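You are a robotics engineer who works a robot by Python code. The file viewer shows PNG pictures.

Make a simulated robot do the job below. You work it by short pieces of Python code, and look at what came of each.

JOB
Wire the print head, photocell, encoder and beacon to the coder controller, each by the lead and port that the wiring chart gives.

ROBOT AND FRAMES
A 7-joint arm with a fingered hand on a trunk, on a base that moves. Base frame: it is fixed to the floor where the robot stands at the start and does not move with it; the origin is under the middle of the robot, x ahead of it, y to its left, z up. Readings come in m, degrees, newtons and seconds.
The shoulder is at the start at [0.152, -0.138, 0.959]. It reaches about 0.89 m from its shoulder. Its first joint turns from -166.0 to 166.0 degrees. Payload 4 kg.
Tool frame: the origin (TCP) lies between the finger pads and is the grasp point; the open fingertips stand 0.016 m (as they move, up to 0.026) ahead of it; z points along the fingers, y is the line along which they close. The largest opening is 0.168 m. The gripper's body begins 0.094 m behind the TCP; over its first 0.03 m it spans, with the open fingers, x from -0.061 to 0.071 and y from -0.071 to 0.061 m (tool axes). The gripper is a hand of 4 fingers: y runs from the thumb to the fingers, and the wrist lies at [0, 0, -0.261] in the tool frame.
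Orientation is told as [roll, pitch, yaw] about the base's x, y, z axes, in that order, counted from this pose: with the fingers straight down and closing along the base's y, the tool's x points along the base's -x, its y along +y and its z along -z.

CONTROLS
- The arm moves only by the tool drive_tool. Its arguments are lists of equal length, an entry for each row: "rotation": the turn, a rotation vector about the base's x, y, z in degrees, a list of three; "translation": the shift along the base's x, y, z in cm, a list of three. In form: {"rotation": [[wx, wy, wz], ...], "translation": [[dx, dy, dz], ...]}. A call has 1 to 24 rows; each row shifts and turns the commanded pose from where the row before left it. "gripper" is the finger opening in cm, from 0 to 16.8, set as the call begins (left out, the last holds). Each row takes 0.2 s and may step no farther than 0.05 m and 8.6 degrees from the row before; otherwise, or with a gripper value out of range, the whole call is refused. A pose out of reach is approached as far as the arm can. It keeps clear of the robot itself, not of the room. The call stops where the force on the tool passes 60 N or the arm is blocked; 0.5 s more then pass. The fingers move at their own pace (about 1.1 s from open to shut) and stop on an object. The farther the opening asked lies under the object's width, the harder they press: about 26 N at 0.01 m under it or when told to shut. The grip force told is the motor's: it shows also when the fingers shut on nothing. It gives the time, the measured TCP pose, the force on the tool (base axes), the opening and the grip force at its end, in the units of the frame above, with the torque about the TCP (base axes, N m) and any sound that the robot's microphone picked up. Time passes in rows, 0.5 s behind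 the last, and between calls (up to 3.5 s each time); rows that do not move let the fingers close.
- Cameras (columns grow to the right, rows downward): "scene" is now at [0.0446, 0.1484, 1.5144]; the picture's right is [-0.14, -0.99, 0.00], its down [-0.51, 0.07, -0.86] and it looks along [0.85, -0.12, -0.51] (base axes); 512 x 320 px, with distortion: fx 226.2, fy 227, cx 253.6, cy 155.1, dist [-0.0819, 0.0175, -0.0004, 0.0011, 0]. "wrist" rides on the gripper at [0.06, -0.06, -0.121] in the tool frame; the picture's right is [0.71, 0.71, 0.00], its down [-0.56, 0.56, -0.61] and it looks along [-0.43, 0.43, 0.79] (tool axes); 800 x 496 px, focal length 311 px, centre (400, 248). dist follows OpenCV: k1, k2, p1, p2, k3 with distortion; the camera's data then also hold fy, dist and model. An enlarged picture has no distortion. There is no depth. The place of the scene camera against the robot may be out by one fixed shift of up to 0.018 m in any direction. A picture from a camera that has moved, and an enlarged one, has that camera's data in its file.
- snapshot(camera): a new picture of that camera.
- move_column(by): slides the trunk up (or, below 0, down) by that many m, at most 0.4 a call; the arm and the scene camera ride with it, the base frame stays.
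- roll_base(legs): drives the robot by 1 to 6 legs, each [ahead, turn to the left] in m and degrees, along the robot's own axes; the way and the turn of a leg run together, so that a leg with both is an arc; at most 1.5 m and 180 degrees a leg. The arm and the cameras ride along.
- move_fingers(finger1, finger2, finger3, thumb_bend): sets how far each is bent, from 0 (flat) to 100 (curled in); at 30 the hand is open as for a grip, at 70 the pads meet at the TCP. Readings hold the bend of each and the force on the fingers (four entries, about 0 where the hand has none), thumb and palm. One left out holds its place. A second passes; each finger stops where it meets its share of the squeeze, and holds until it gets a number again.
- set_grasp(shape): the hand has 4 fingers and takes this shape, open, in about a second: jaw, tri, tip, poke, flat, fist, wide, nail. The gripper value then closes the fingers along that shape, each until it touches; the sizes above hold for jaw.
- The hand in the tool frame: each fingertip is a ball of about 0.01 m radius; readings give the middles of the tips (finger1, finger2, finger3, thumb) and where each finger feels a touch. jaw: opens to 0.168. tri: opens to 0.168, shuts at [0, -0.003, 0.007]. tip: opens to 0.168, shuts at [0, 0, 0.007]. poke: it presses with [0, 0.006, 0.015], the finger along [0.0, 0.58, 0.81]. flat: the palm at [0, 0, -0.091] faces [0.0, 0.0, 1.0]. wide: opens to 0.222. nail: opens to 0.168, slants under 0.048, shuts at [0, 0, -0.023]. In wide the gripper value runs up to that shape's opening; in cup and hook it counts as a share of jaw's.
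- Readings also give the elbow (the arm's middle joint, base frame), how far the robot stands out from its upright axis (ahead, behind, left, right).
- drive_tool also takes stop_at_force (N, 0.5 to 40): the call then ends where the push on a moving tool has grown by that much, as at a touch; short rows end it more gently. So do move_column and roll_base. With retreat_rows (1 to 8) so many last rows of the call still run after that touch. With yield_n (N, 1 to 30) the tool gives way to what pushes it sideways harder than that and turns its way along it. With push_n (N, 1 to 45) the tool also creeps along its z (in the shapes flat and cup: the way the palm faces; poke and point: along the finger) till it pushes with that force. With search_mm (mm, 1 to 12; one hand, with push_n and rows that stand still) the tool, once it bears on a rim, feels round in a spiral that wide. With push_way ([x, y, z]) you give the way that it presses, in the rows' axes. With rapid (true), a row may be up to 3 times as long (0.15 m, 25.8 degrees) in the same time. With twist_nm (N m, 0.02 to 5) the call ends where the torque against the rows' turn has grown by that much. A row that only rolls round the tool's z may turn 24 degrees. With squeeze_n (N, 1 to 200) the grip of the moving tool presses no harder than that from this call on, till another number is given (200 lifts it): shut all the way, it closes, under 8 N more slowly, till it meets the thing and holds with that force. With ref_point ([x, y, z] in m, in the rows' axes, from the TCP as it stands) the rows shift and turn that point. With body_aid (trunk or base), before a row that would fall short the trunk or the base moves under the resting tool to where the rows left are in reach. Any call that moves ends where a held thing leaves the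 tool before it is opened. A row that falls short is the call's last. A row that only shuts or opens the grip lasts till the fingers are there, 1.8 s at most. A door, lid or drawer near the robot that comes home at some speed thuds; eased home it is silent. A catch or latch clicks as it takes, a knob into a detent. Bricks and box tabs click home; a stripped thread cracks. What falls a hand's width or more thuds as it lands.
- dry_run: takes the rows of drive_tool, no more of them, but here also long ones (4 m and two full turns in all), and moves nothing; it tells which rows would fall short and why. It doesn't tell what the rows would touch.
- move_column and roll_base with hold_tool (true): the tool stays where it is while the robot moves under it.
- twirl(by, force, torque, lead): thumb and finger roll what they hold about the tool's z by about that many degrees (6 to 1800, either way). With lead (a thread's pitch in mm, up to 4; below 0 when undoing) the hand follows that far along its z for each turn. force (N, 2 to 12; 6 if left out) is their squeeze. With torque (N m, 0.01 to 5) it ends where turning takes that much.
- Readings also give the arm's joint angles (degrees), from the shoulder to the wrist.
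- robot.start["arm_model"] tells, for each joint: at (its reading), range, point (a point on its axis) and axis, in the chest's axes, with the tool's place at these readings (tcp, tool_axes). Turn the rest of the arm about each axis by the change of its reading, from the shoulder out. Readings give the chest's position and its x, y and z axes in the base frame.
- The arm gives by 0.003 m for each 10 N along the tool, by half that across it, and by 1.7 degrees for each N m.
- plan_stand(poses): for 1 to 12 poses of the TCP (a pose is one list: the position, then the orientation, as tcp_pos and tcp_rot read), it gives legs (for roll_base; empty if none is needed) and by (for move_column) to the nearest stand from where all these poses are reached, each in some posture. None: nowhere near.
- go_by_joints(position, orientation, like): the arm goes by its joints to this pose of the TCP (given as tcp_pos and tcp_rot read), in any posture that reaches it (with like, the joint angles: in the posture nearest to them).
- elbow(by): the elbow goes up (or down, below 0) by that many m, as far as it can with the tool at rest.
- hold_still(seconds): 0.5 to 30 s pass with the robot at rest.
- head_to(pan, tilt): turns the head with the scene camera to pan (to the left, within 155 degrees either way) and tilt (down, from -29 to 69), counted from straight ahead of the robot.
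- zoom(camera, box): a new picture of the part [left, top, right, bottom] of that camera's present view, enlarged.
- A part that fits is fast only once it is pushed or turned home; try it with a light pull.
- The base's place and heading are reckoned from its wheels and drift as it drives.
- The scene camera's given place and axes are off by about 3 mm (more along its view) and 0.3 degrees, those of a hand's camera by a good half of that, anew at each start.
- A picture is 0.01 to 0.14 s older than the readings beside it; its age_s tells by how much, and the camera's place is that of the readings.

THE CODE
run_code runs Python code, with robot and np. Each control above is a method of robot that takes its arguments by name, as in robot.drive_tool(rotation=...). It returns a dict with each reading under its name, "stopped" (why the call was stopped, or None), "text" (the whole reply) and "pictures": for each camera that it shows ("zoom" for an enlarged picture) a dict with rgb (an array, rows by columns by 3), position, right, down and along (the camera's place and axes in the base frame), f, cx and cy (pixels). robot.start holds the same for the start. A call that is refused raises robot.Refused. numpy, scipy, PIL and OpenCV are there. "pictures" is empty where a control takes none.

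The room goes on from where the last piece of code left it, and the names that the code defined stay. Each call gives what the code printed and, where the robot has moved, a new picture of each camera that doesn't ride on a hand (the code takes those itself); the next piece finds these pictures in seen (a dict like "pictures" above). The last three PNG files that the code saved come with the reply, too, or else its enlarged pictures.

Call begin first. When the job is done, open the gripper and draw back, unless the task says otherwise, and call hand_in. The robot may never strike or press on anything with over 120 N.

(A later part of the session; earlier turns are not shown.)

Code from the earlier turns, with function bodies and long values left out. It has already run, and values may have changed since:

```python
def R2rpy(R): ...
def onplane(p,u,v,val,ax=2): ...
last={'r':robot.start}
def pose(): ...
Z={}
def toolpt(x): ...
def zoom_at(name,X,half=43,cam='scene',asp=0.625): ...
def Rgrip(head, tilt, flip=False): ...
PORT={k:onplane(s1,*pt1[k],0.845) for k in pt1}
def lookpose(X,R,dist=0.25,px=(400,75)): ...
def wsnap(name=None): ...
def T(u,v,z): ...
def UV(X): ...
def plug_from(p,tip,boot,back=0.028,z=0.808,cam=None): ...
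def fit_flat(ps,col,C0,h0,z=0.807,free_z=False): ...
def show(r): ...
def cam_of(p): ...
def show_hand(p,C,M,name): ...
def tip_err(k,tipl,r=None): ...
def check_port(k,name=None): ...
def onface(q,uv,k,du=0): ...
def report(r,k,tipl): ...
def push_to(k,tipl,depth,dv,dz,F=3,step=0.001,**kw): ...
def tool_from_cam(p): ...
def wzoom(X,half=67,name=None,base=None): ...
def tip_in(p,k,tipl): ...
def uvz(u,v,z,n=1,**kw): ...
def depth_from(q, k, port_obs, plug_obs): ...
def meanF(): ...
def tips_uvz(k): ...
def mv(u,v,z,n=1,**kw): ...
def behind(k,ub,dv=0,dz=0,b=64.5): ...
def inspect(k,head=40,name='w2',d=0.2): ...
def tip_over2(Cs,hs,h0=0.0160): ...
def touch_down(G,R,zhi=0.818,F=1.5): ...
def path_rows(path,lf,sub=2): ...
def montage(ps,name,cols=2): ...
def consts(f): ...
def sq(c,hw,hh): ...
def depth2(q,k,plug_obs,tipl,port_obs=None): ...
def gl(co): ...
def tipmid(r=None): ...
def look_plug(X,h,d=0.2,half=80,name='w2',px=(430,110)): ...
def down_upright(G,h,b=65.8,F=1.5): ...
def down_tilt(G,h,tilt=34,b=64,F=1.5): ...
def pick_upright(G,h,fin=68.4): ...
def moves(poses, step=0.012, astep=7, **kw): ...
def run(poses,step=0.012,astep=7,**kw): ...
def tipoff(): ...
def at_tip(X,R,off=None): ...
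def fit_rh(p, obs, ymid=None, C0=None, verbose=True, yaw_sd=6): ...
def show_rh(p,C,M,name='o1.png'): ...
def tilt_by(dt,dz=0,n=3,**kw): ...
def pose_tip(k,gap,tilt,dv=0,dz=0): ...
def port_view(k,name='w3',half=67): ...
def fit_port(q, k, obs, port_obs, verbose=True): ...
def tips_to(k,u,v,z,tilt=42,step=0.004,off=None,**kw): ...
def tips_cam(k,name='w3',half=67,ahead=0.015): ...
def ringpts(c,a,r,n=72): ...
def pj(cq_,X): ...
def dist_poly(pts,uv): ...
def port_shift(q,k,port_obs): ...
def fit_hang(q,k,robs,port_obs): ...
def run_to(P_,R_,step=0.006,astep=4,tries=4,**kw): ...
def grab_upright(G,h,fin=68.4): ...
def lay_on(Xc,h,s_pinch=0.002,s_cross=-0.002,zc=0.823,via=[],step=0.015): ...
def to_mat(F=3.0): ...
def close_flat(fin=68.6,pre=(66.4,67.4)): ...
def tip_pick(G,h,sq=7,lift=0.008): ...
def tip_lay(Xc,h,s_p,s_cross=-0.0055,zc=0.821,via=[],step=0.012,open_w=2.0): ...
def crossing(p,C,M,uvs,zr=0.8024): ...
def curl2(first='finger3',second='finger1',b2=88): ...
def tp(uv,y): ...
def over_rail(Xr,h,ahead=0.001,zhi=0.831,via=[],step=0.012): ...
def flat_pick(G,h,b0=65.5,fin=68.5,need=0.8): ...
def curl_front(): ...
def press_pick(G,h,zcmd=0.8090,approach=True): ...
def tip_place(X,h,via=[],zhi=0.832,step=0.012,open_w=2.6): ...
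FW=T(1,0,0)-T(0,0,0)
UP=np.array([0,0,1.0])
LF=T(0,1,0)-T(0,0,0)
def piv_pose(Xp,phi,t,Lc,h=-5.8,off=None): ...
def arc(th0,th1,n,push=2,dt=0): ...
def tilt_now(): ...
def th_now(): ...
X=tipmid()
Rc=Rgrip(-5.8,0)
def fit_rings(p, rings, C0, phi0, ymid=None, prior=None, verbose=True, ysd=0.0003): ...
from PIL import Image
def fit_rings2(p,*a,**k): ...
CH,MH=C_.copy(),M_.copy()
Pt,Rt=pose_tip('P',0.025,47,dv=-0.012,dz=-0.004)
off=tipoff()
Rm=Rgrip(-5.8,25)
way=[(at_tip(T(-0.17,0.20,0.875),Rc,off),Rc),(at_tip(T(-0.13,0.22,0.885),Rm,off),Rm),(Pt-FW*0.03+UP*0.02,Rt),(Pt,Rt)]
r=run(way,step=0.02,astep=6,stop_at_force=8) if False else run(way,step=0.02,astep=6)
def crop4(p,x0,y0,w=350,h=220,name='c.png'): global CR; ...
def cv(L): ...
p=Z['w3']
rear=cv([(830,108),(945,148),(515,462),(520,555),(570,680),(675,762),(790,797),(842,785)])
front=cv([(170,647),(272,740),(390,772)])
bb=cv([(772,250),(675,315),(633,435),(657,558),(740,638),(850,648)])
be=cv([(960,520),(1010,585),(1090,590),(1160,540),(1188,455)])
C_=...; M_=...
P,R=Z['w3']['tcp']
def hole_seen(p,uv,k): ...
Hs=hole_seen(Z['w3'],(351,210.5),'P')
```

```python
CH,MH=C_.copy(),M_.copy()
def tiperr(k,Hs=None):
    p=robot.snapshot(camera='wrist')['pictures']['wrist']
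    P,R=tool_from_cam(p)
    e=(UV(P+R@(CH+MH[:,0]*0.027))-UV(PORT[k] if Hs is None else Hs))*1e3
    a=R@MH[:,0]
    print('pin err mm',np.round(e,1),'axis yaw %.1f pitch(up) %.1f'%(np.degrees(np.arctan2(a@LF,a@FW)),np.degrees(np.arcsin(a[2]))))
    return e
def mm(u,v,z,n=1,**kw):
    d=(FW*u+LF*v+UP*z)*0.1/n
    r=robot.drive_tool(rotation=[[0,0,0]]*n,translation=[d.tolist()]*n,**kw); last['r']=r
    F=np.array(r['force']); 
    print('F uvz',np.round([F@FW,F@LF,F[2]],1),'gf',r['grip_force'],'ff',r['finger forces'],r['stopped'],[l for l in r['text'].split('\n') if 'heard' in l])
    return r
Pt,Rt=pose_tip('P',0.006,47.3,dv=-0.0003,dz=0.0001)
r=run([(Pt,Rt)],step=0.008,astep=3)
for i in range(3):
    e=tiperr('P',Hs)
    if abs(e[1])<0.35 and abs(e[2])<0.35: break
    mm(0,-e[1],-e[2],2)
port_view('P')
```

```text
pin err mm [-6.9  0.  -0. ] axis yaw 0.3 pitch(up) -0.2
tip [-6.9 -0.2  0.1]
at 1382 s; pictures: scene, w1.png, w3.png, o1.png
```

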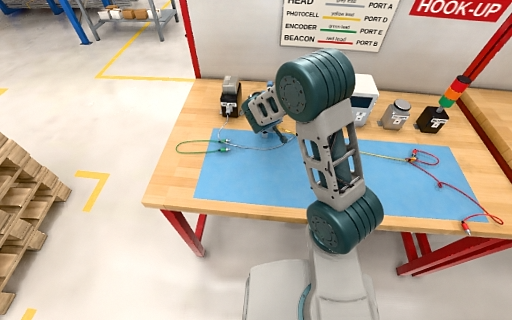

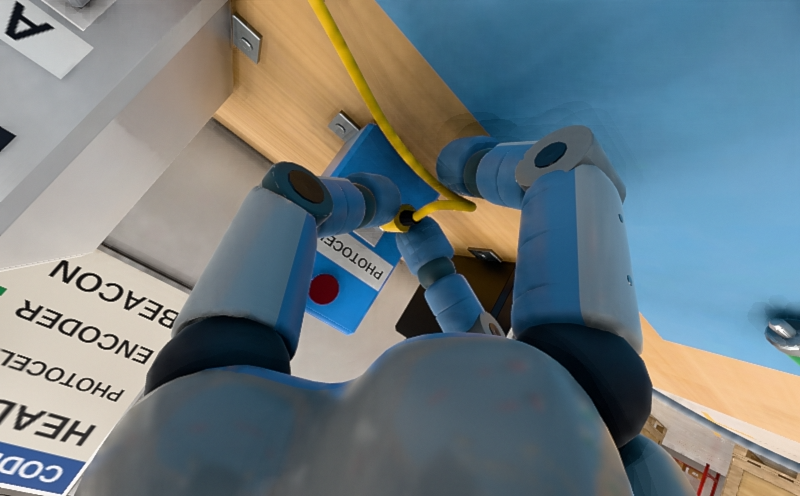

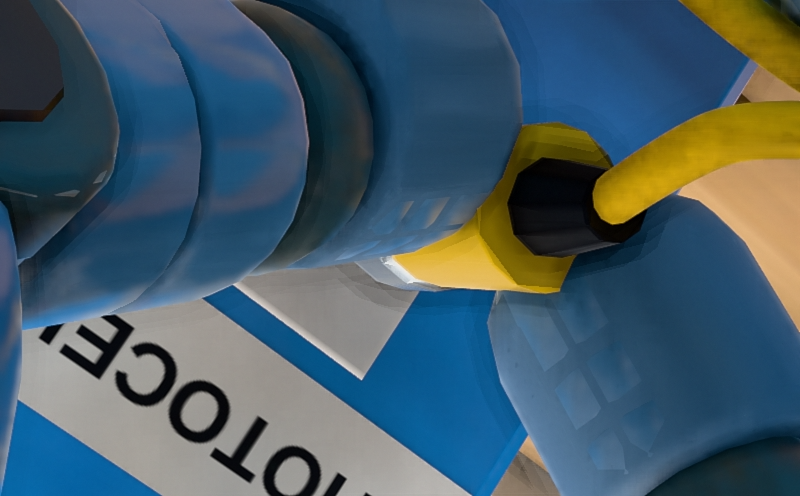

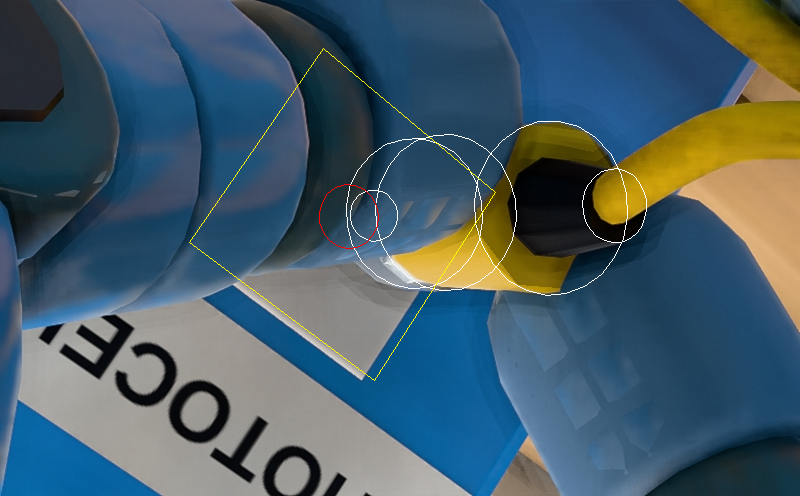

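```python
def rel_err(p,k,uv,cv_=0.012,cz=0.012):
    Hs=hole_seen(p,uv,k)-LF*cv_-UP*cz
    P,R=p['tcp']
    e=(UV(P+R@(CH+MH[:,0]*0.027))-UV(Hs))*1e3
    print('hole shift',np.round((UV(Hs)-UV(PORT[k]))*1e3,1),'pin err',np.round(e,1))
    return e
e=rel_err(Z['w3'],'P',(361.5,379.5))
mm(3,-e[1],-e[2],4,stop_at_force=4)
port_view('P')
```

```text
hole shift [-0.  -1.2  0.7] pin err [-6.9  1.  -0.6]
F uvz [-1.2  0.1 -0.6] gf 19.1 ff [0.1, 19.4, 0.1, 0.0, 19.6, 0.0] None []
tip [-4.   0.6  1.7]
at 1383 s; pictures: scene, w1.png, w3.png, o1.png
```

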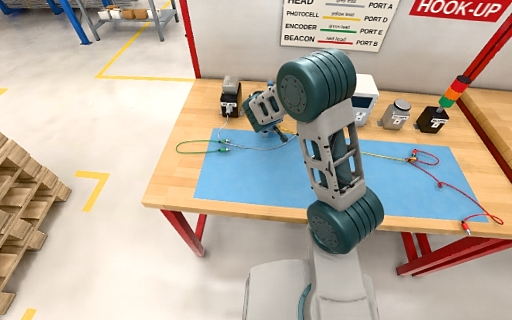

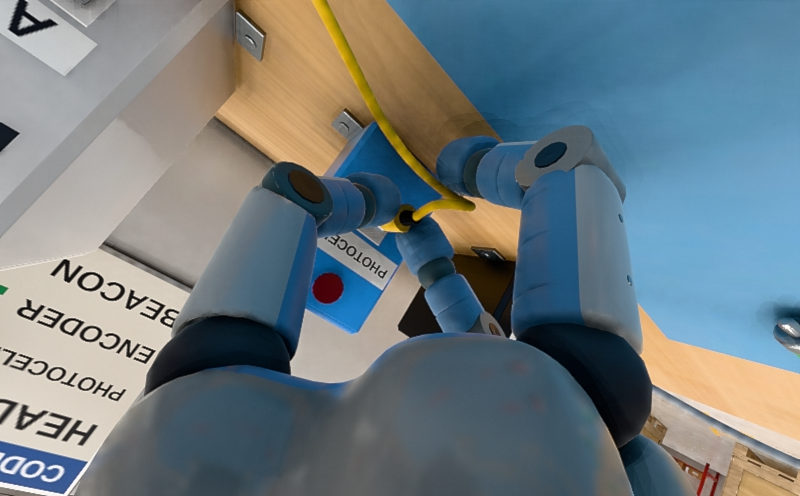

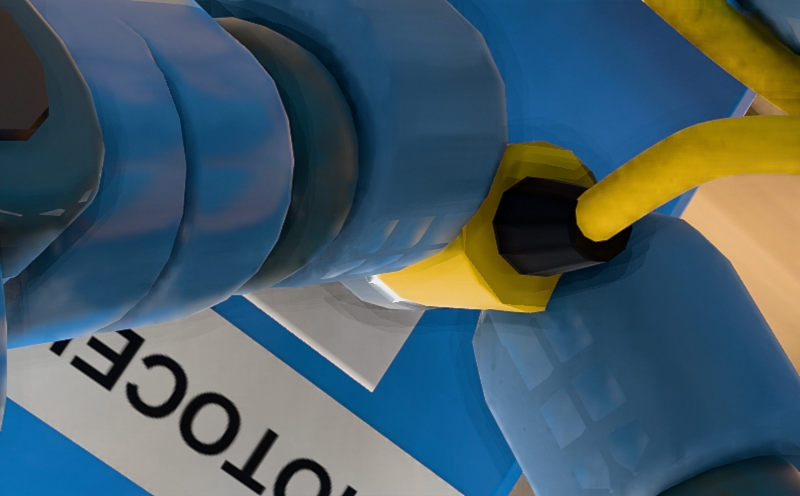

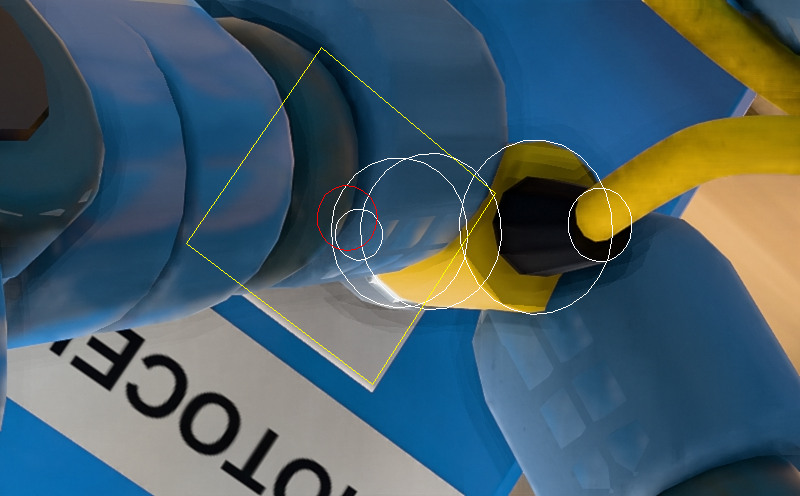

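```python
e=rel_err(Z['w3'],'P',(372,391))
def plate_corner(p,k):
    # find bright plate's (+v,+z) corner near its prediction
    q=cam_of(p); g=pj(q,PORT[k]+LF*0.012+UP*0.012)[0]
    im=p['rgb'].astype(np.float32); m=im.min(2)
    x0,y0=int(g[0])-30,int(g[1])-30
    sub=m[y0:y0+60,x0:x0+60]
    thr=(np.percentile(sub,10)+np.percentile(sub,92))/2
    ys,xs=np.nonzero(sub>thr)
    dv=pj(q,PORT[k]+LF*0.013+UP*0.013)[0]-g; dv/=np.linalg.norm(dv)
    sc=xs*dv[0]+ys*dv[1]; i=np.argsort(sc)[-3:]
    return (xs[i].mean()+x0+dv[0],ys[i].mean()+y0+dv[1])
print(plate_corner(Z['w3'],'P'))
mm(1,-e[1],-e[2],3,stop_at_force=4)
Z['w3']=wzoom(PORT['P'],67,'w3'); uv=plate_corner(Z['w3'],'P'); print(uv); e=rel_err(Z['w3'],'P',uv)
```

```text
hole shift [-0.   0.3  0.6] pin err [-4.   0.2  1. ]
(np.float64(352.15139120188786), np.float64(413.9884739268139))
F uvz [-1.1 -0.1 -0.5] gf 19.1 ff [0.1, 19.4, 0.0, 0.0, 19.4, 0.0] None []
(np.float64(400.1490407816169), np.float64(409.9888310499853))
hole shift [-0.  -0.3  3.8] pin err [-3.3 -1.2 -3.5]
at 1385 s; pictures: scene, w3.png
```

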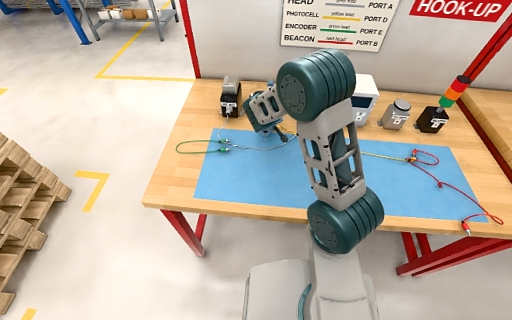

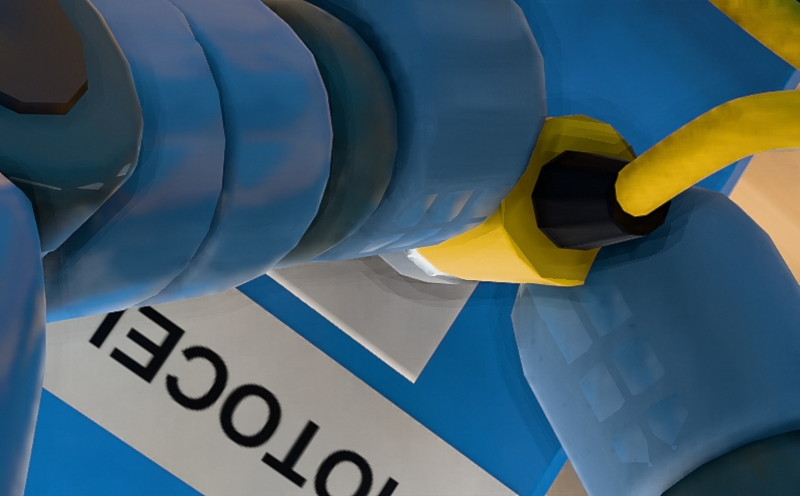

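```python
import cv2
def plate_corner(p,k):
    q=cam_of(p); g=pj(q,PORT[k]+LF*0.012+UP*0.012)[0]
    sd=pj(q,PORT[k]+LF*0.009+UP*0.009)[0]
    im=cv2.GaussianBlur(p['rgb'].astype(np.float32),(3,3),0); m=im.min(2)
    x0,y0=int(g[0])-60,int(g[1])-70
    sub=m[y0:y0+110,x0:x0+110]
    si=(int(sd[1])-y0,int(sd[0])-x0)
    bg=pj(q,PORT[k]+LF*0.016+UP*0.010)[0]
    thr=(sub[si]+m[int(bg[1]),int(bg[0])])/2
    n,lab=cv2.connectedComponents((sub>thr).astype(np.uint8))
    ys,xs=np.nonzero(lab==lab[si])
    dv=pj(q,PORT[k]+LF*0.013+UP*0.013)[0]-g; dv/=np.linalg.norm(dv)
    sc=xs*dv[0]+ys*dv[1]; i=np.argsort(sc)[-3:]
    return (xs[i].mean()+x0+1.5*dv[0],ys[i].mean()+y0+1.5*dv[1])
uv=plate_corner(Z['w3'],'P'); print(uv); e=rel_err(Z['w3'],'P',uv)
```

```text
(np.float64(413.55689450575863), np.float64(383.81657990831127))
hole shift [ 0.  -0.6  0.8] pin err [-3.3 -0.9 -0.5]
at 1385 s; pictures: none, as the robot has not moved
```

```python
def chk(k,name='w3'):
    Z[name]=wzoom(PORT[k],67,name); uv=plate_corner(Z[name],k); return rel_err(Z[name],k,uv)
mm(1.5,0.8,0.4,2,stop_at_force=4)
e=chk('P')
mm(8,0,0,10,stop_at_force=5)
e=chk('P')
```

```text
F uvz [-0.3 -0.  -1.2] gf 19.5 ff [0.0, 19.5, 0.0, 0.0, 19.4, 0.0] None []
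hole shift [-0.  -0.8  0.1] pin err [-2.  -0.3  0.1]
F uvz [-2.2  1.   0.1] gf 20.1 ff [0.0, 20.0, 0.0, 0.0, 19.5, 0.0] stopped in row 8: the force on the tool changed by as much as was asked; the commanded pose now lies on the row's line, as far along as the tool got []
hole shift [-0.   1.2 -0.6] pin err [ 1.2 -0.2 -0.1]
at 1387 s; pictures: scene, w3.png
```

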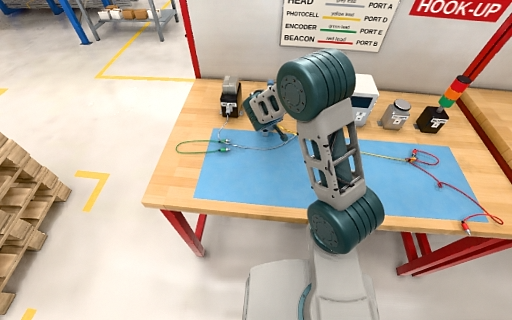

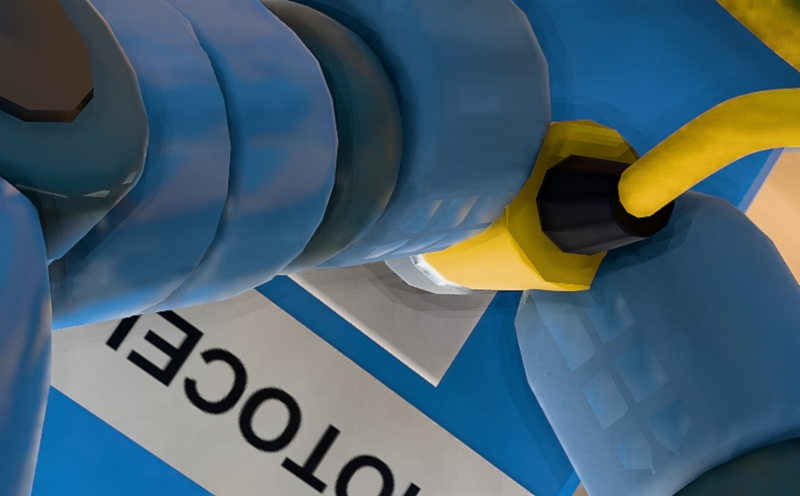

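```python
r=mm(8,0,0,10,stop_at_force=12)
print(r['touch'],r['fingertips'])
e=chk('P')
```

```text
F uvz [-11.5   0.4   0.3] gf 21.4 ff [0.0, 21.1, 0.1, 0.0, 21.4, 0.1] None []
[None, [0.0005, 0.0063, 0.0059], None, [0.0009, -0.0082, 0.0063]] [[0.0374, 0.0002, 0.0068], [0.0, 0.0114, 0.0052], [-0.1243, 0.0002, -0.0129], [-0.0003, -0.0123, 0.0063]]
hole shift [-0.   0.4  0.5] pin err [3.8 0.  0.3]
at 1390 s; pictures: scene, w3.png
```

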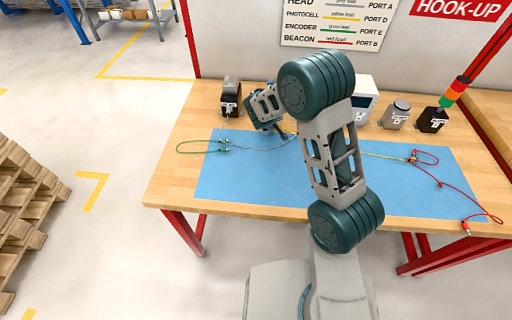

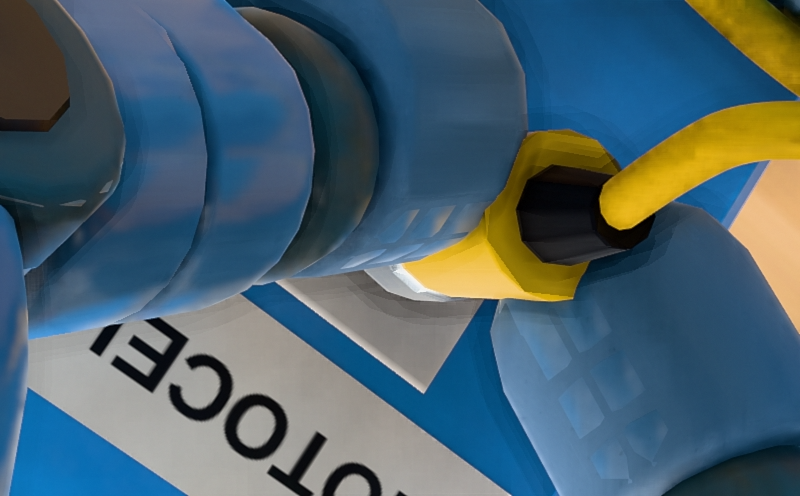

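```python
r=mm(7,0,0,7,stop_at_force=7)
print(r['touch'],r['fingertips'])
e=chk('P')
```

```text
F uvz [-5.1  0.9 -0.2] gf 20.8 ff [0.0, 21.1, 0.0, 0.1, 21.3, 0.0] stopped in row 7: the force on the tool changed by as much as was asked; the commanded pose now lies on the row's line, as far along as the tool got ['heard: snap']
[None, [-0.0001, 0.0063, 0.0058], None, [0.001, -0.0081, 0.0064]] [[0.0374, 0.0002, 0.0068], [0.0, 0.0114, 0.0052], [-0.1243, 0.0002, -0.0129], [-0.0003, -0.0123, 0.0063]]
hole shift [-0.  -0.  -0.9] pin err [ 7.8 -0.3  0.3]
at 1392 s; pictures: scene, w3.png
```

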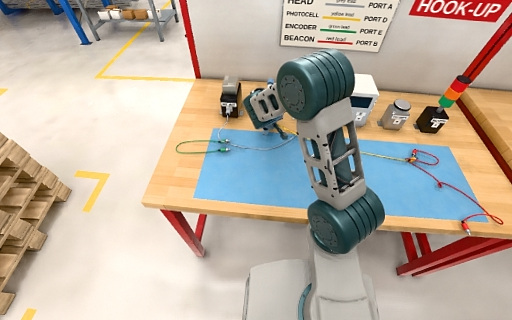

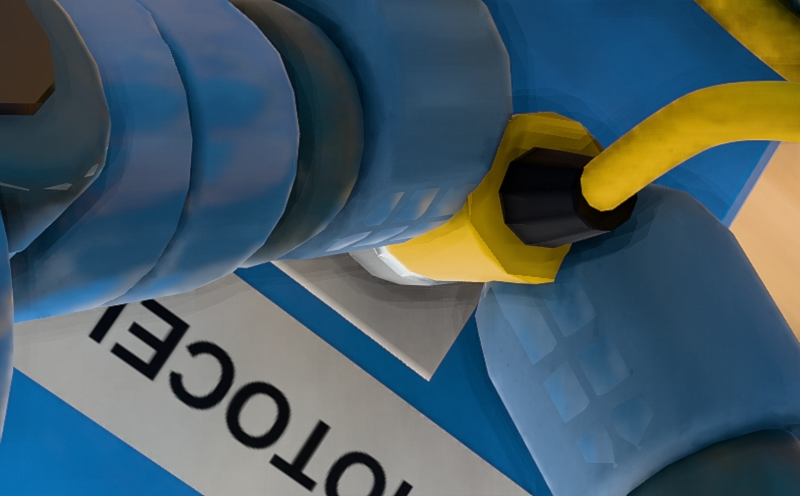

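```python
r=mm(3,0,0,4,stop_at_force=6)
e=chk('P')
r=mm(-3,0,0,2)
r=robot.move_fingers(finger2=61,thumb_bend=61); last['r']=r
print(r['bend'],r['fingertips'],r['finger forces'],r['force'])
if r['bend'][1]>63 or r['bend'][3]>63:
    r=robot.move_fingers(finger2=61,thumb_bend=61); last['r']=r
    print(r['bend'],r['fingertips'],r['finger forces'],r['force'])
Z['w3']=wzoom(PORT['P'],100,'w3')
```

```text
F uvz [-9.5  0.1  0.9] gf 22.2 ff [0.0, 21.7, 0.0, 0.0, 21.7, 0.0] None []
hole shift [ 0.  -0.1 -0.2] pin err [ 8.3 -0.1  0.2]
F uvz [-5.5  1.7 -0.5] gf 20.9 ff [0.0, 21.6, 0.1, 0.0, 20.5, 0.1] None []
[57.0, 62.0, 7.0, 61.0] [[0.0374, 0.0002, 0.0068], [-0.0005, 0.0268, 0.0062], [-0.1216, -0.0002, -0.0118], [0.0001, -0.0284, 0.0071]] [0.1, 0.1, 0.1, 0.0, 0.0, 0.0] [0.0, -0.5, 0.1]
at 1395 s; pictures: scene, w3.png
```

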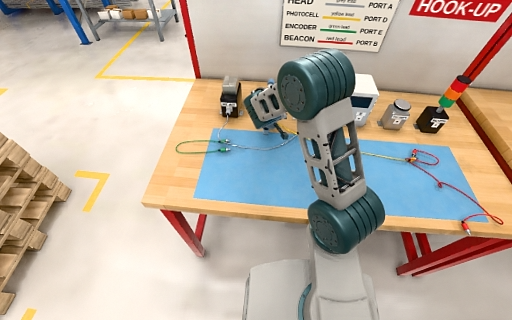

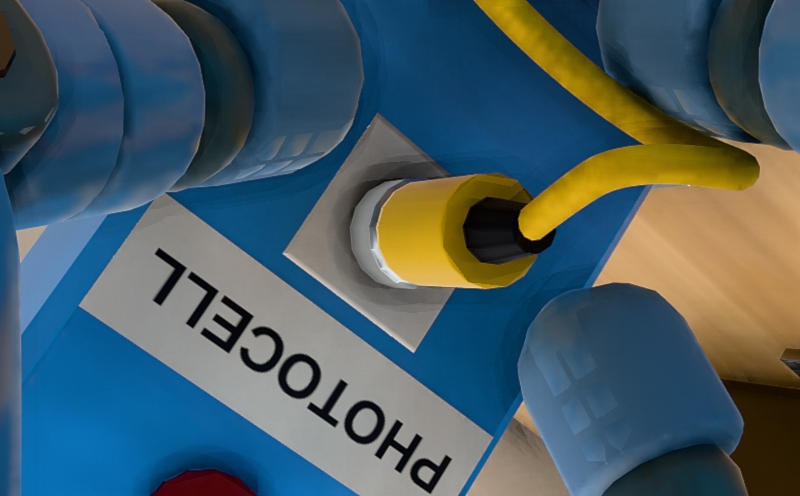

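```python
mm(-45,0,3,5,stop_at_force=6)
mm(-30,0,50,4)
p=wsnap(); Image.fromarray(p['rgb']).save('ws.png')
r=robot.move_fingers(finger1=30,finger2=30,finger3=30,thumb_bend=30); last['r']=r
mm(-20,0,50,3)
inspect('P')
```

```text
F uvz [-0.3 -0.6  1.1] gf 0.1 ff [0.1, 0.0, 0.1, 0.0, 0.1, 0.1] None []
F uvz [ 0.5 -0.6  0. ] gf 0.0 ff [0.0, 0.1, 0.0, 0.0, 0.0, 0.0] None []
F uvz [ 0.4 -0.4 -0.2] gf 0.1 ff [0.0, 0.1, 0.1, 0.1, 0.0, 0.1] None []
at 1403 s; pictures: scene, ws.png, w2.png
```

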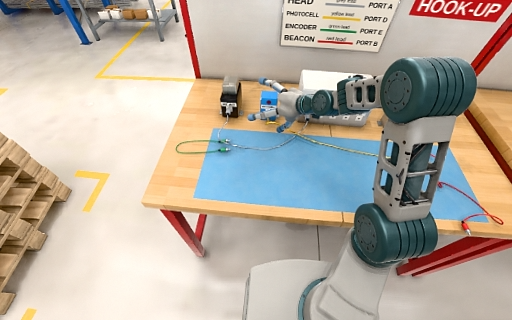

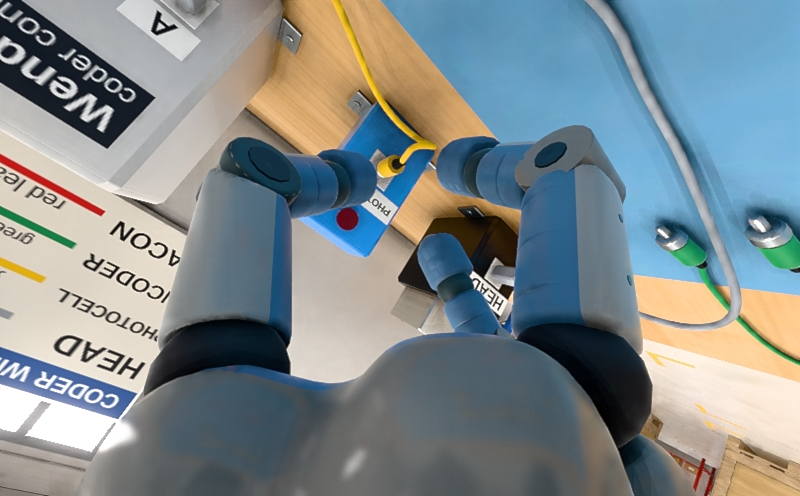

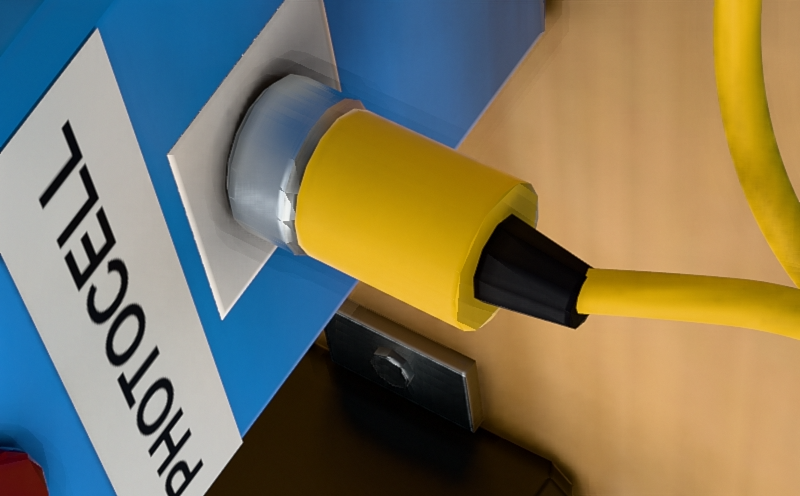

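```python
P,R=pose(); print(UV(P),R2rpy(R))
Rn=Rgrip(-5.8,0)
r=run([(P+UP*0.05-FW*0.03,R),(T(-0.22,0.0,1.05),Rn),(T(-0.25,-0.22,1.02),Rn)],step=0.04,astep=8)
r=robot.head_to(pan=-22,tilt=52); last['r']=r
p=wsnap(); Image.fromarray(p['rgb']).save('ws.png')
c=look_plug.__code__; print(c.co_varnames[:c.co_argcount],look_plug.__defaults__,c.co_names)
c=lookpose.__code__; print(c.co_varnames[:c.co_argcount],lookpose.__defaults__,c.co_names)
c=tip_pick.__code__; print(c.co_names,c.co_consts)
c=over_rail.__code__; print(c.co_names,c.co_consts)
c=fit_flat.__code__; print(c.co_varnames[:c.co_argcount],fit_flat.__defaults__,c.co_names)
```

```text
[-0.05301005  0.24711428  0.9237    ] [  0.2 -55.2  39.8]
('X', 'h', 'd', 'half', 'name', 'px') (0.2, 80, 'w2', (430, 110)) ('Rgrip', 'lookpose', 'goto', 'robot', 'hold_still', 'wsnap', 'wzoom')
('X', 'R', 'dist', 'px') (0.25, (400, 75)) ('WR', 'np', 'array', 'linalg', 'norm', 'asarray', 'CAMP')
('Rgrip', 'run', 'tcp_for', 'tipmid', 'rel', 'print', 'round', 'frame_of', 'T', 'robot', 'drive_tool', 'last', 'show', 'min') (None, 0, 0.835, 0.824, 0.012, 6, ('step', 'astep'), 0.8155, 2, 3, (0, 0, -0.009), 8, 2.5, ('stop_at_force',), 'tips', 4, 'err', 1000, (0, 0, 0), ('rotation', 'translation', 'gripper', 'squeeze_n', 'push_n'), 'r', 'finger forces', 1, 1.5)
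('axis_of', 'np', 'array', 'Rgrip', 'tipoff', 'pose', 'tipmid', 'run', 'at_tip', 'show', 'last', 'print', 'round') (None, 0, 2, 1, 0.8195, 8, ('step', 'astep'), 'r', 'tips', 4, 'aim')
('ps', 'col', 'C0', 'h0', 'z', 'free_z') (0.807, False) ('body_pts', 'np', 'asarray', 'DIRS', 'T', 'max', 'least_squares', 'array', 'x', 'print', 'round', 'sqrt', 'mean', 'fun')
at 1409 s; pictures: scene, ws.png
```

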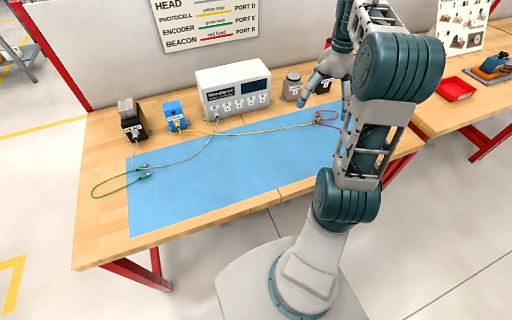

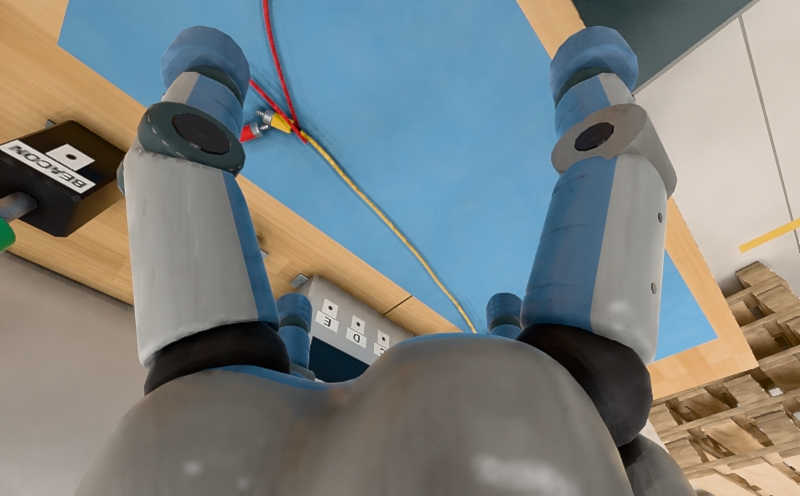

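```python
X=onplane(cam_of(p),(278,122),0.807) if 1 else None
print(X,UV(X))
Z['w2']=wzoom(X,70,'w2')
z=robot.zoom(camera='scene',box=[280,90,380,152])
```

```text
Traceback (most recent call last):
  File "code277", line 1, in <module>
    X=onplane(cam_of(p),(278,122),0.807) if 1 else None
      ~~~~~~~^^^^^^^^^^^^^^^^^^^^^^^^^^^
TypeError: onplane() missing 1 required positional argument: 'val'
at 1409 s; pictures: none, as the robot has not moved
```

```python
def gp(p,uv,z=0.807):
    q=cam_of(p); d=np.array(q['along'])+np.array(q['right'])*(uv[0]-q['cx'])/q['f']+np.array(q['down'])*(uv[1]-q['cy'])/q['f']
    o=np.array(q['position']); return o+d*(z-o[2])/d[2]
X=gp(p,(278,122)); print(X,UV(X))
Z['w2']=wzoom(X,70,'w2')
```

```text
[ 0.73521248 -0.43975835  0.807     ] [-0.15071539 -0.29623469  0.807     ]
at 1409 s; pictures: w2.png
```

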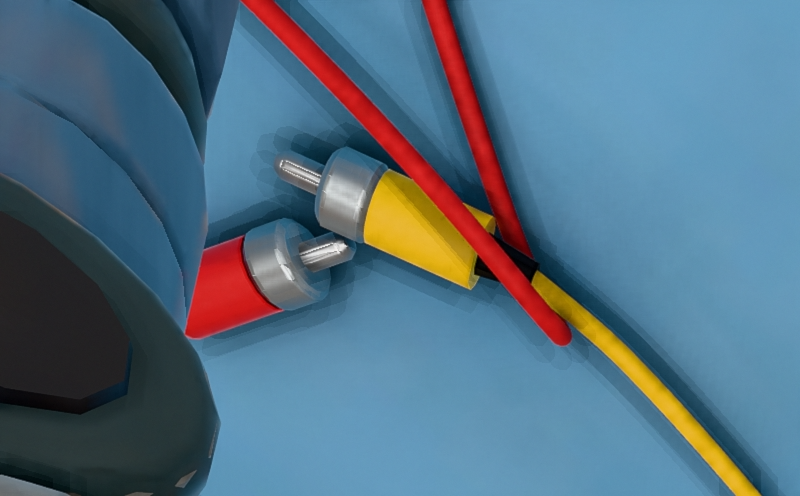

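```python
look_plug(X,-5.8,0.22,130,'w2')
look_plug(X,-70,0.22,130,'w3')
```

```text
at 1415 s; pictures: scene, w2.png, w1.png, w3.png
```

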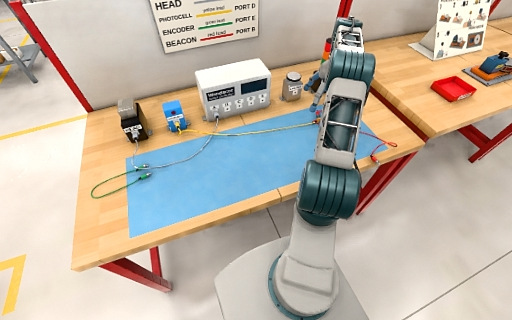

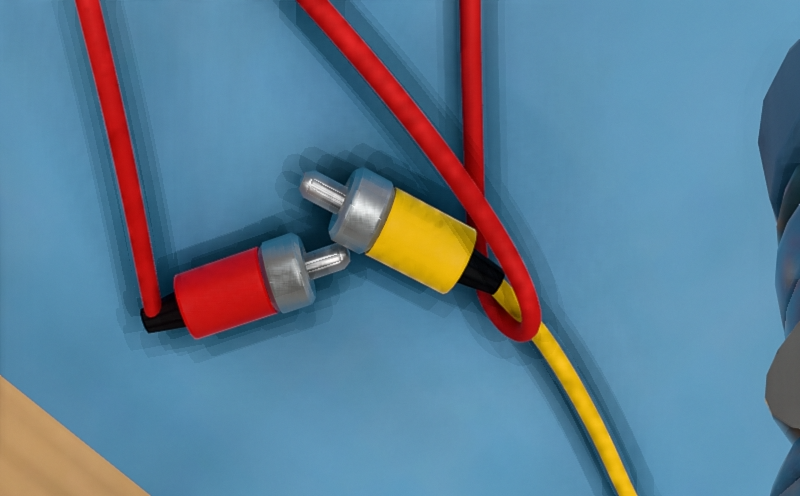

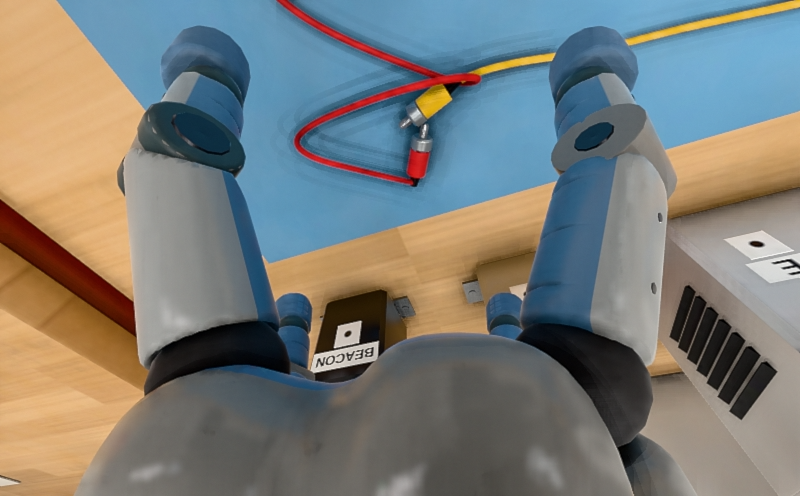

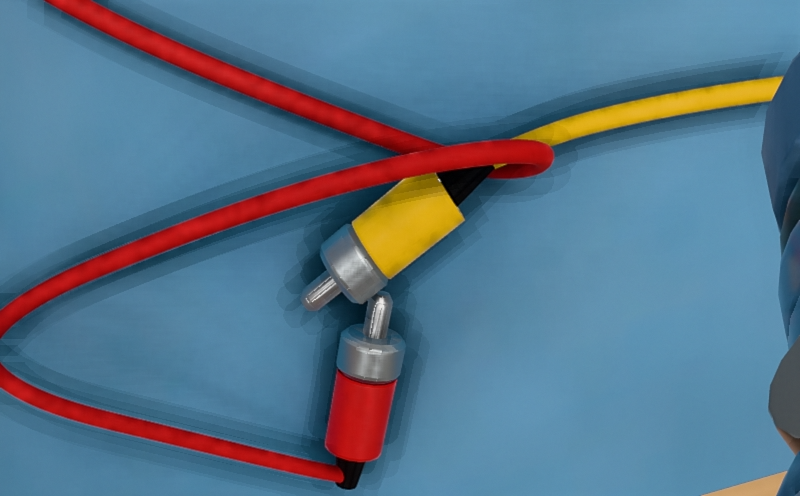

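```python
def tri2(p1,u1,p2,u2):
    A=np.zeros((3,3)); b=np.zeros(3)
    for p_,uv in ((p1,u1),(p2,u2)):
        q=cam_of(p_); d=np.array(q['along'])+np.array(q['right'])*(uv[0]-q['cx'])/q['f']+np.array(q['down'])*(uv[1]-q['cy'])/q['f']; d/=np.linalg.norm(d)
        Mx=np.eye(3)-np.outer(d,d); A+=Mx; b+=Mx@np.array(q['position'])
    return np.linalg.solve(A,b)
a_,b_=Z['w2'],Z['w3']
for nm,u1,u2 in [('r1 pin',(338,258),(380,303)),('r1 boot',(146,320),(347,484)),('y2 pin',(313,184),(314,300)),('y2 boot',(497,281),(487,165)),('loop',(520,332),(543,157))]:
    X=tri2(a_,u1,b_,u2); print(nm,np.round(UV(X),4))
Cr,hr=None,None
print(plug_from(a_,(349,255),(146,320)))
print(plug_from(a_,(302,178),(497,281)))
for uv in [(85,0),(120,170),(150,305),(472,0),(474,150),(605,440),(560,360)]: print(uv,np.round(UV(gp(a_,uv,0.8024)),4))
for uv in [(5,360),(150,430),(300,465)]: print(uv,np.round(UV(gp(b_,uv,0.8024)),4))
```

```text
r1 pin [-0.14   -0.3032  0.8122]
r1 boot [-0.1007 -0.3233  0.8102]
y2 pin [-0.1459 -0.3167  0.8126]
y2 boot [-0.16   -0.2764  0.8149]
loop [-0.1576 -0.2658  0.8171]
len 0.0466 grip [ 0.7674 -0.461   0.808 ] uv [-0.117 -0.314  0.808] head 146.0
(array([ 0.76736407, -0.46097213,  0.808     ]), np.float64(145.9643814624607))
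len 0.0468 grip [ 0.7326 -0.4354  0.808 ] uv [-0.154 -0.292  0.808] head -76.8
(array([ 0.73261804, -0.43538226,  0.808     ]), np.float64(-76.77482856490155))
(85, 0) [-0.1369 -0.3683  0.8024]
(120, 170) [-0.1185 -0.3457  0.8024]
(150, 305) [-0.1013 -0.3239  0.8024]
(472, 0) [-0.1881 -0.3163  0.8024]
(474, 150) [-0.1723 -0.2963  0.8024]
(605, 440) [-0.1545 -0.2232  0.8024]
(560, 360) [-0.1587 -0.2477  0.8024]
(5, 360) [-0.1533 -0.3904  0.8024]
(150, 430) [-0.1264 -0.3655  0.8024]
(300, 465) [-0.1056 -0.3338  0.8024]
at 1415 s; pictures: none, as the robot has not moved
```

```python
Cr,hr=plug_from(a_,(349,255),(146,320))
P,R=pose(); print(UV(P))
hh=-31
Rh=Rgrip(hh,0)
r=run([(np.r_[P[:2],max(P[2],0.96)],R),(np.r_[Cr[:2]-FW[:2]*0.04,0.96],Rh)],step=0.03,astep=7)
r=robot.set_grasp(shape='tip'); last['r']=r
r=robot.drive_tool(rotation=[[0,0,0]]*5,translation=[[0,0,0]]*5,gripper=2.6,squeeze_n=20); last['r']=r
print(r['bend'],r['fingertips'])
r=run([(np.r_[Cr[:2]-FW[:2]*0.04,0.88],Rh),(np.r_[Cr[:2],0.86],Rh)],step=0.02,astep=7,stop_at_force=5)
print(r['stopped'],[np.round(UV(toolpt(np.array(f))),3) for f in r['fingertips']])
Z['w2']=wzoom(Cr,100,'w2')
p=wsnap()
zoom_at(T(-0.06,-0.35,0.83),50) if 0 else None
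z=robot.zoom(camera='scene',box=[270,60,390,135]); Image.fromarray(z['pictures']['zoom']['rgb']).save('s1.png')
```

```text
len 0.0466 grip [ 0.7674 -0.461   0.808 ] uv [-0.117 -0.314  0.808] head 146.0
[-0.12609215 -0.32658081  0.8984    ]
[4.0, 64.0, 4.0, 64.0] [[0.1243, 0.0, -0.0131], [0.0003, 0.0224, 0.0056], [-0.1246, 0.0002, -0.0128], [0.0003, -0.023, 0.0069]]
None [array([-0.228, -0.263,  0.875]), array([-0.106, -0.296,  0.855]), array([-0.002, -0.369,  0.873]), array([-0.125, -0.337,  0.854])]
at 1427 s; pictures: scene, w2.png, s1.png
```

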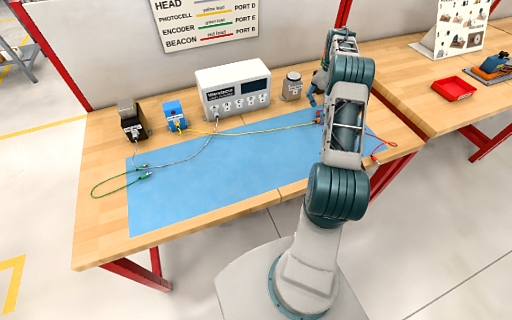

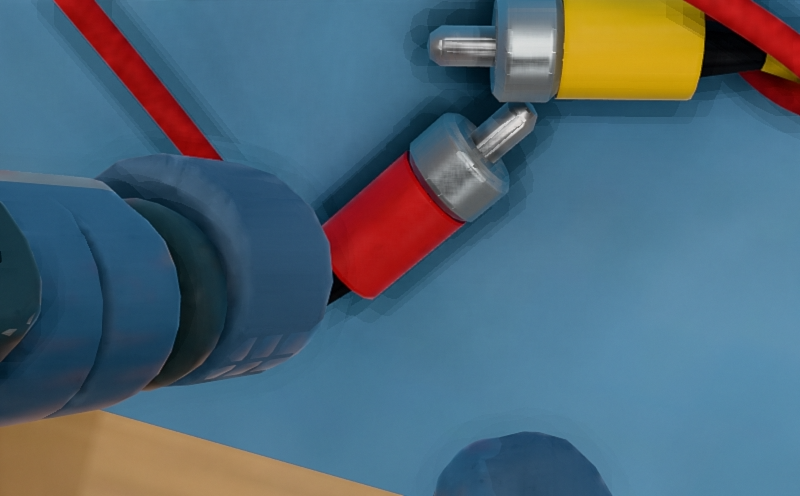

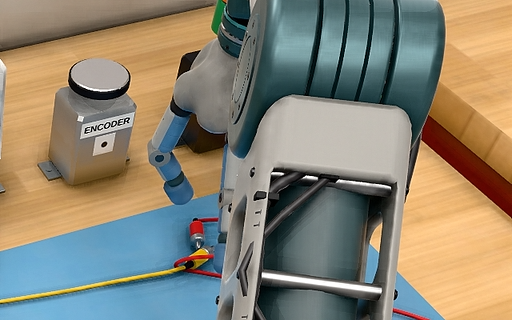

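```python
t_=gp(Z['w2'],(531,107),0.807); f_=gp(Z['w2'],(436,189),0.807)
ax=(t_-f_); print(np.linalg.norm(ax)); ax/=np.linalg.norm(ax)
G=f_-ax*0.010; print(UV(G),np.degrees(np.arctan2(ax[1],ax[0])))
ok=tip_pick(G+ax*0.001,-28,3.5,0.008)
print(ok,last['r']['bend'],last['r']['gripper_width'])
Z['w2']=wzoom(tipmid(),100,'w2')
```

```text
0.018539176461981232
[-0.11551188 -0.31520084  0.807     ] 147.16828751266812
t 1429.0 pos [0.767, -0.4601, 0.8222] rot [-0.4, 0.0, -28.0] F [-0.3, 0.1, -0.5] M [0.0, -0.02, 0.02] w 0.0269 gf 0.1 stop None
t 1430.8 pos [0.7669, -0.4602, 0.8176] rot [-0.4, -0.1, -28.0] F [-0.3, -0.2, 0.8] M [-0.02, 0.01, 0.01] w 0.0269 gf 0.0 stop stopped in row 6: the force on the tool changed by as much as was asked; the commanded pose now lies on the row's line, as far along as the tool got
tips [ 0.7665 -0.4604  0.8114] err [-1.5  0.6]
 b 67.0 69.0 tips [0.0142, 0.0072] [-0.0124, 0.007] ff 5.0 5.2 touch [[0.0016, 0.01, 0.0108], [0.0012, -0.0054, 0.0093]] F [0.1, -0.4, 2.7] z 0.818
[ 0.76681019 -0.45985495  0.8108939 ]
t 1433.4 pos [0.764, -0.4599, 0.8256] rot [-0.4, -0.1, -28.0] F [0.0, -0.1, 0.7] M [0.02, 0.0, 0.03] w 0.0076 gf 4.2 stop None
 b 67.0 69.0 tips [0.0142, 0.0072] [-0.0124, 0.007] ff 3.7 3.6 touch [[-0.0002, 0.0082, 0.0089], [0.0007, -0.0052, 0.0095]] F [0.0, -0.1, 0.7] z 0.8256
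True [18.0, 67.0, 18.0, 69.0] 0.0076
at 1433 s; pictures: scene, w2.png
```

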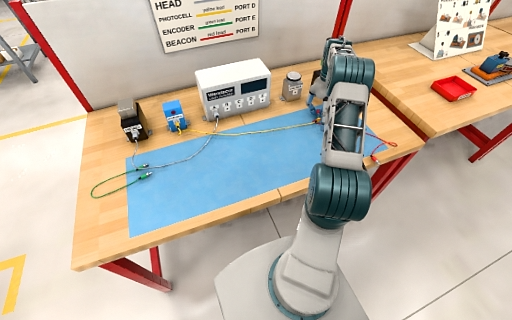

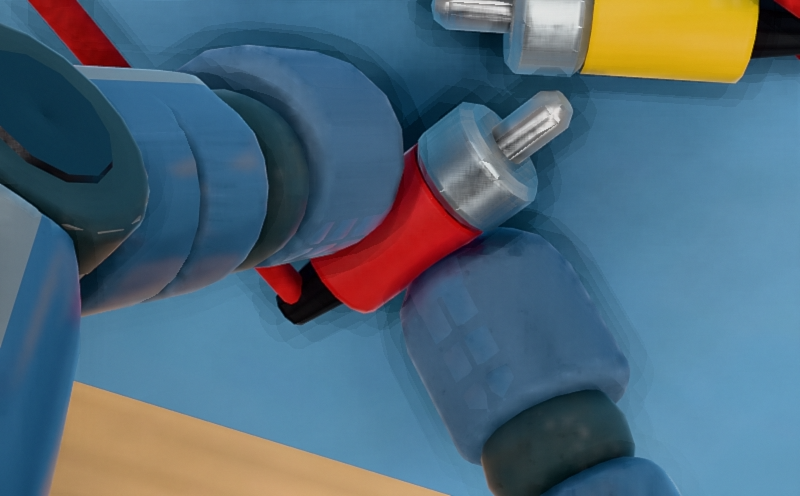

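```python
off=tipoff()
def W(u,v,z,h,t=0):
    R=Rgrip(h,t); return (at_tip(T(u,v,z),R,off),R)
r=run([W(-0.14,-0.315,0.845,-28),W(-0.135,-0.30,0.848,-96),W(-0.105,-0.22,0.845,-96),W(-0.10,-0.05,0.835,-96)],step=0.025,astep=8.4)
show(r)
p=wsnap()
z=robot.zoom(camera='scene',box=[240,70,400,170]); Image.fromarray(z['pictures']['zoom']['rgb']).save('s1.png')
```

```text
b 67.0 69.0 tips [0.0142, 0.0072] [-0.0124, 0.007] ff 3.6 3.7 touch [[0.0003, 0.0084, 0.0087], [-0.0002, -0.0048, 0.0096]] F [-0.6, 0.4, 0.3] z 0.8391
at 1438 s; pictures: scene, s1.png
```

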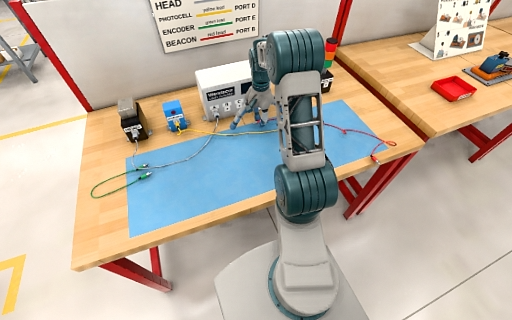

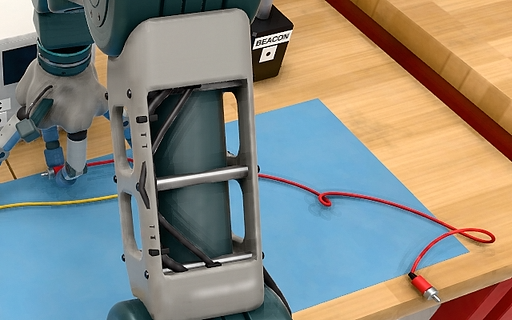

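```python
Image.fromarray(p['rgb']).save('ws.png')
print(pj(cam_of(p),T(-0.154,-0.29,0.807)))
```

```text
[[148.49358512 336.58106622]]
at 1438 s; pictures: ws.png
```

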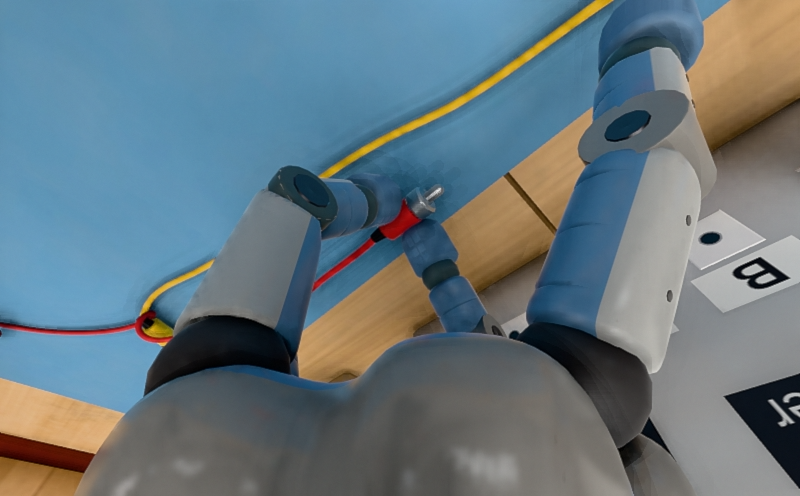

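```python
z=robot.zoom(camera='wrist',box=[90,280,220,360]); Z['w3']=z['pictures']['zoom']; Image.fromarray(Z['w3']['rgb']).save('w3.png')
print(UV(gp(p,(152,326),0.81)))
```

```text
[-0.15701414 -0.26760316  0.81      ]
at 1438 s; pictures: w3.png
```

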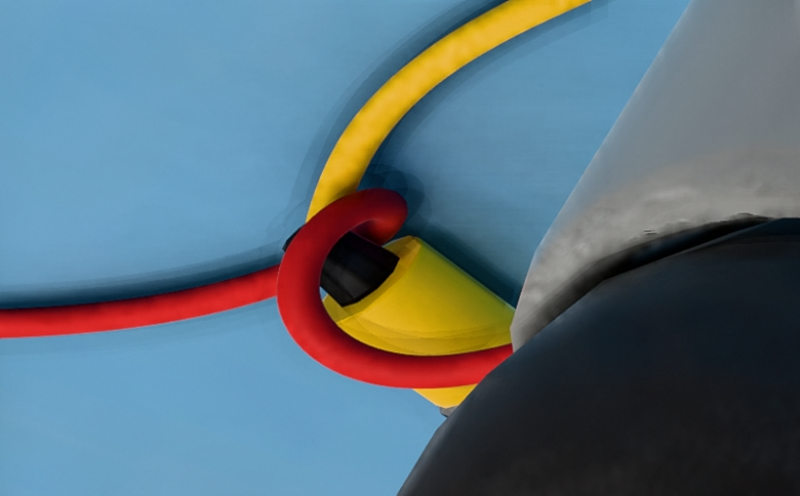

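```python
r=run([W(-0.092,0.005,0.828,-96)],step=0.015,astep=8.4)
show(r)
p=wsnap()
z=robot.zoom(camera='wrist',box=[70,250,270,375]); Z['w3']=z['pictures']['zoom']; Image.fromarray(Z['w3']['rgb']).save('w3.png')
```

```text
b 67.0 69.0 tips [0.0142, 0.0072] [-0.0124, 0.007] ff 3.6 3.5 touch [[-0.0005, 0.0083, 0.008], [0.0004, -0.0055, 0.0095]] F [-0.6, -0.5, 0.6] z 0.8377
at 1440 s; pictures: scene, w3.png
```

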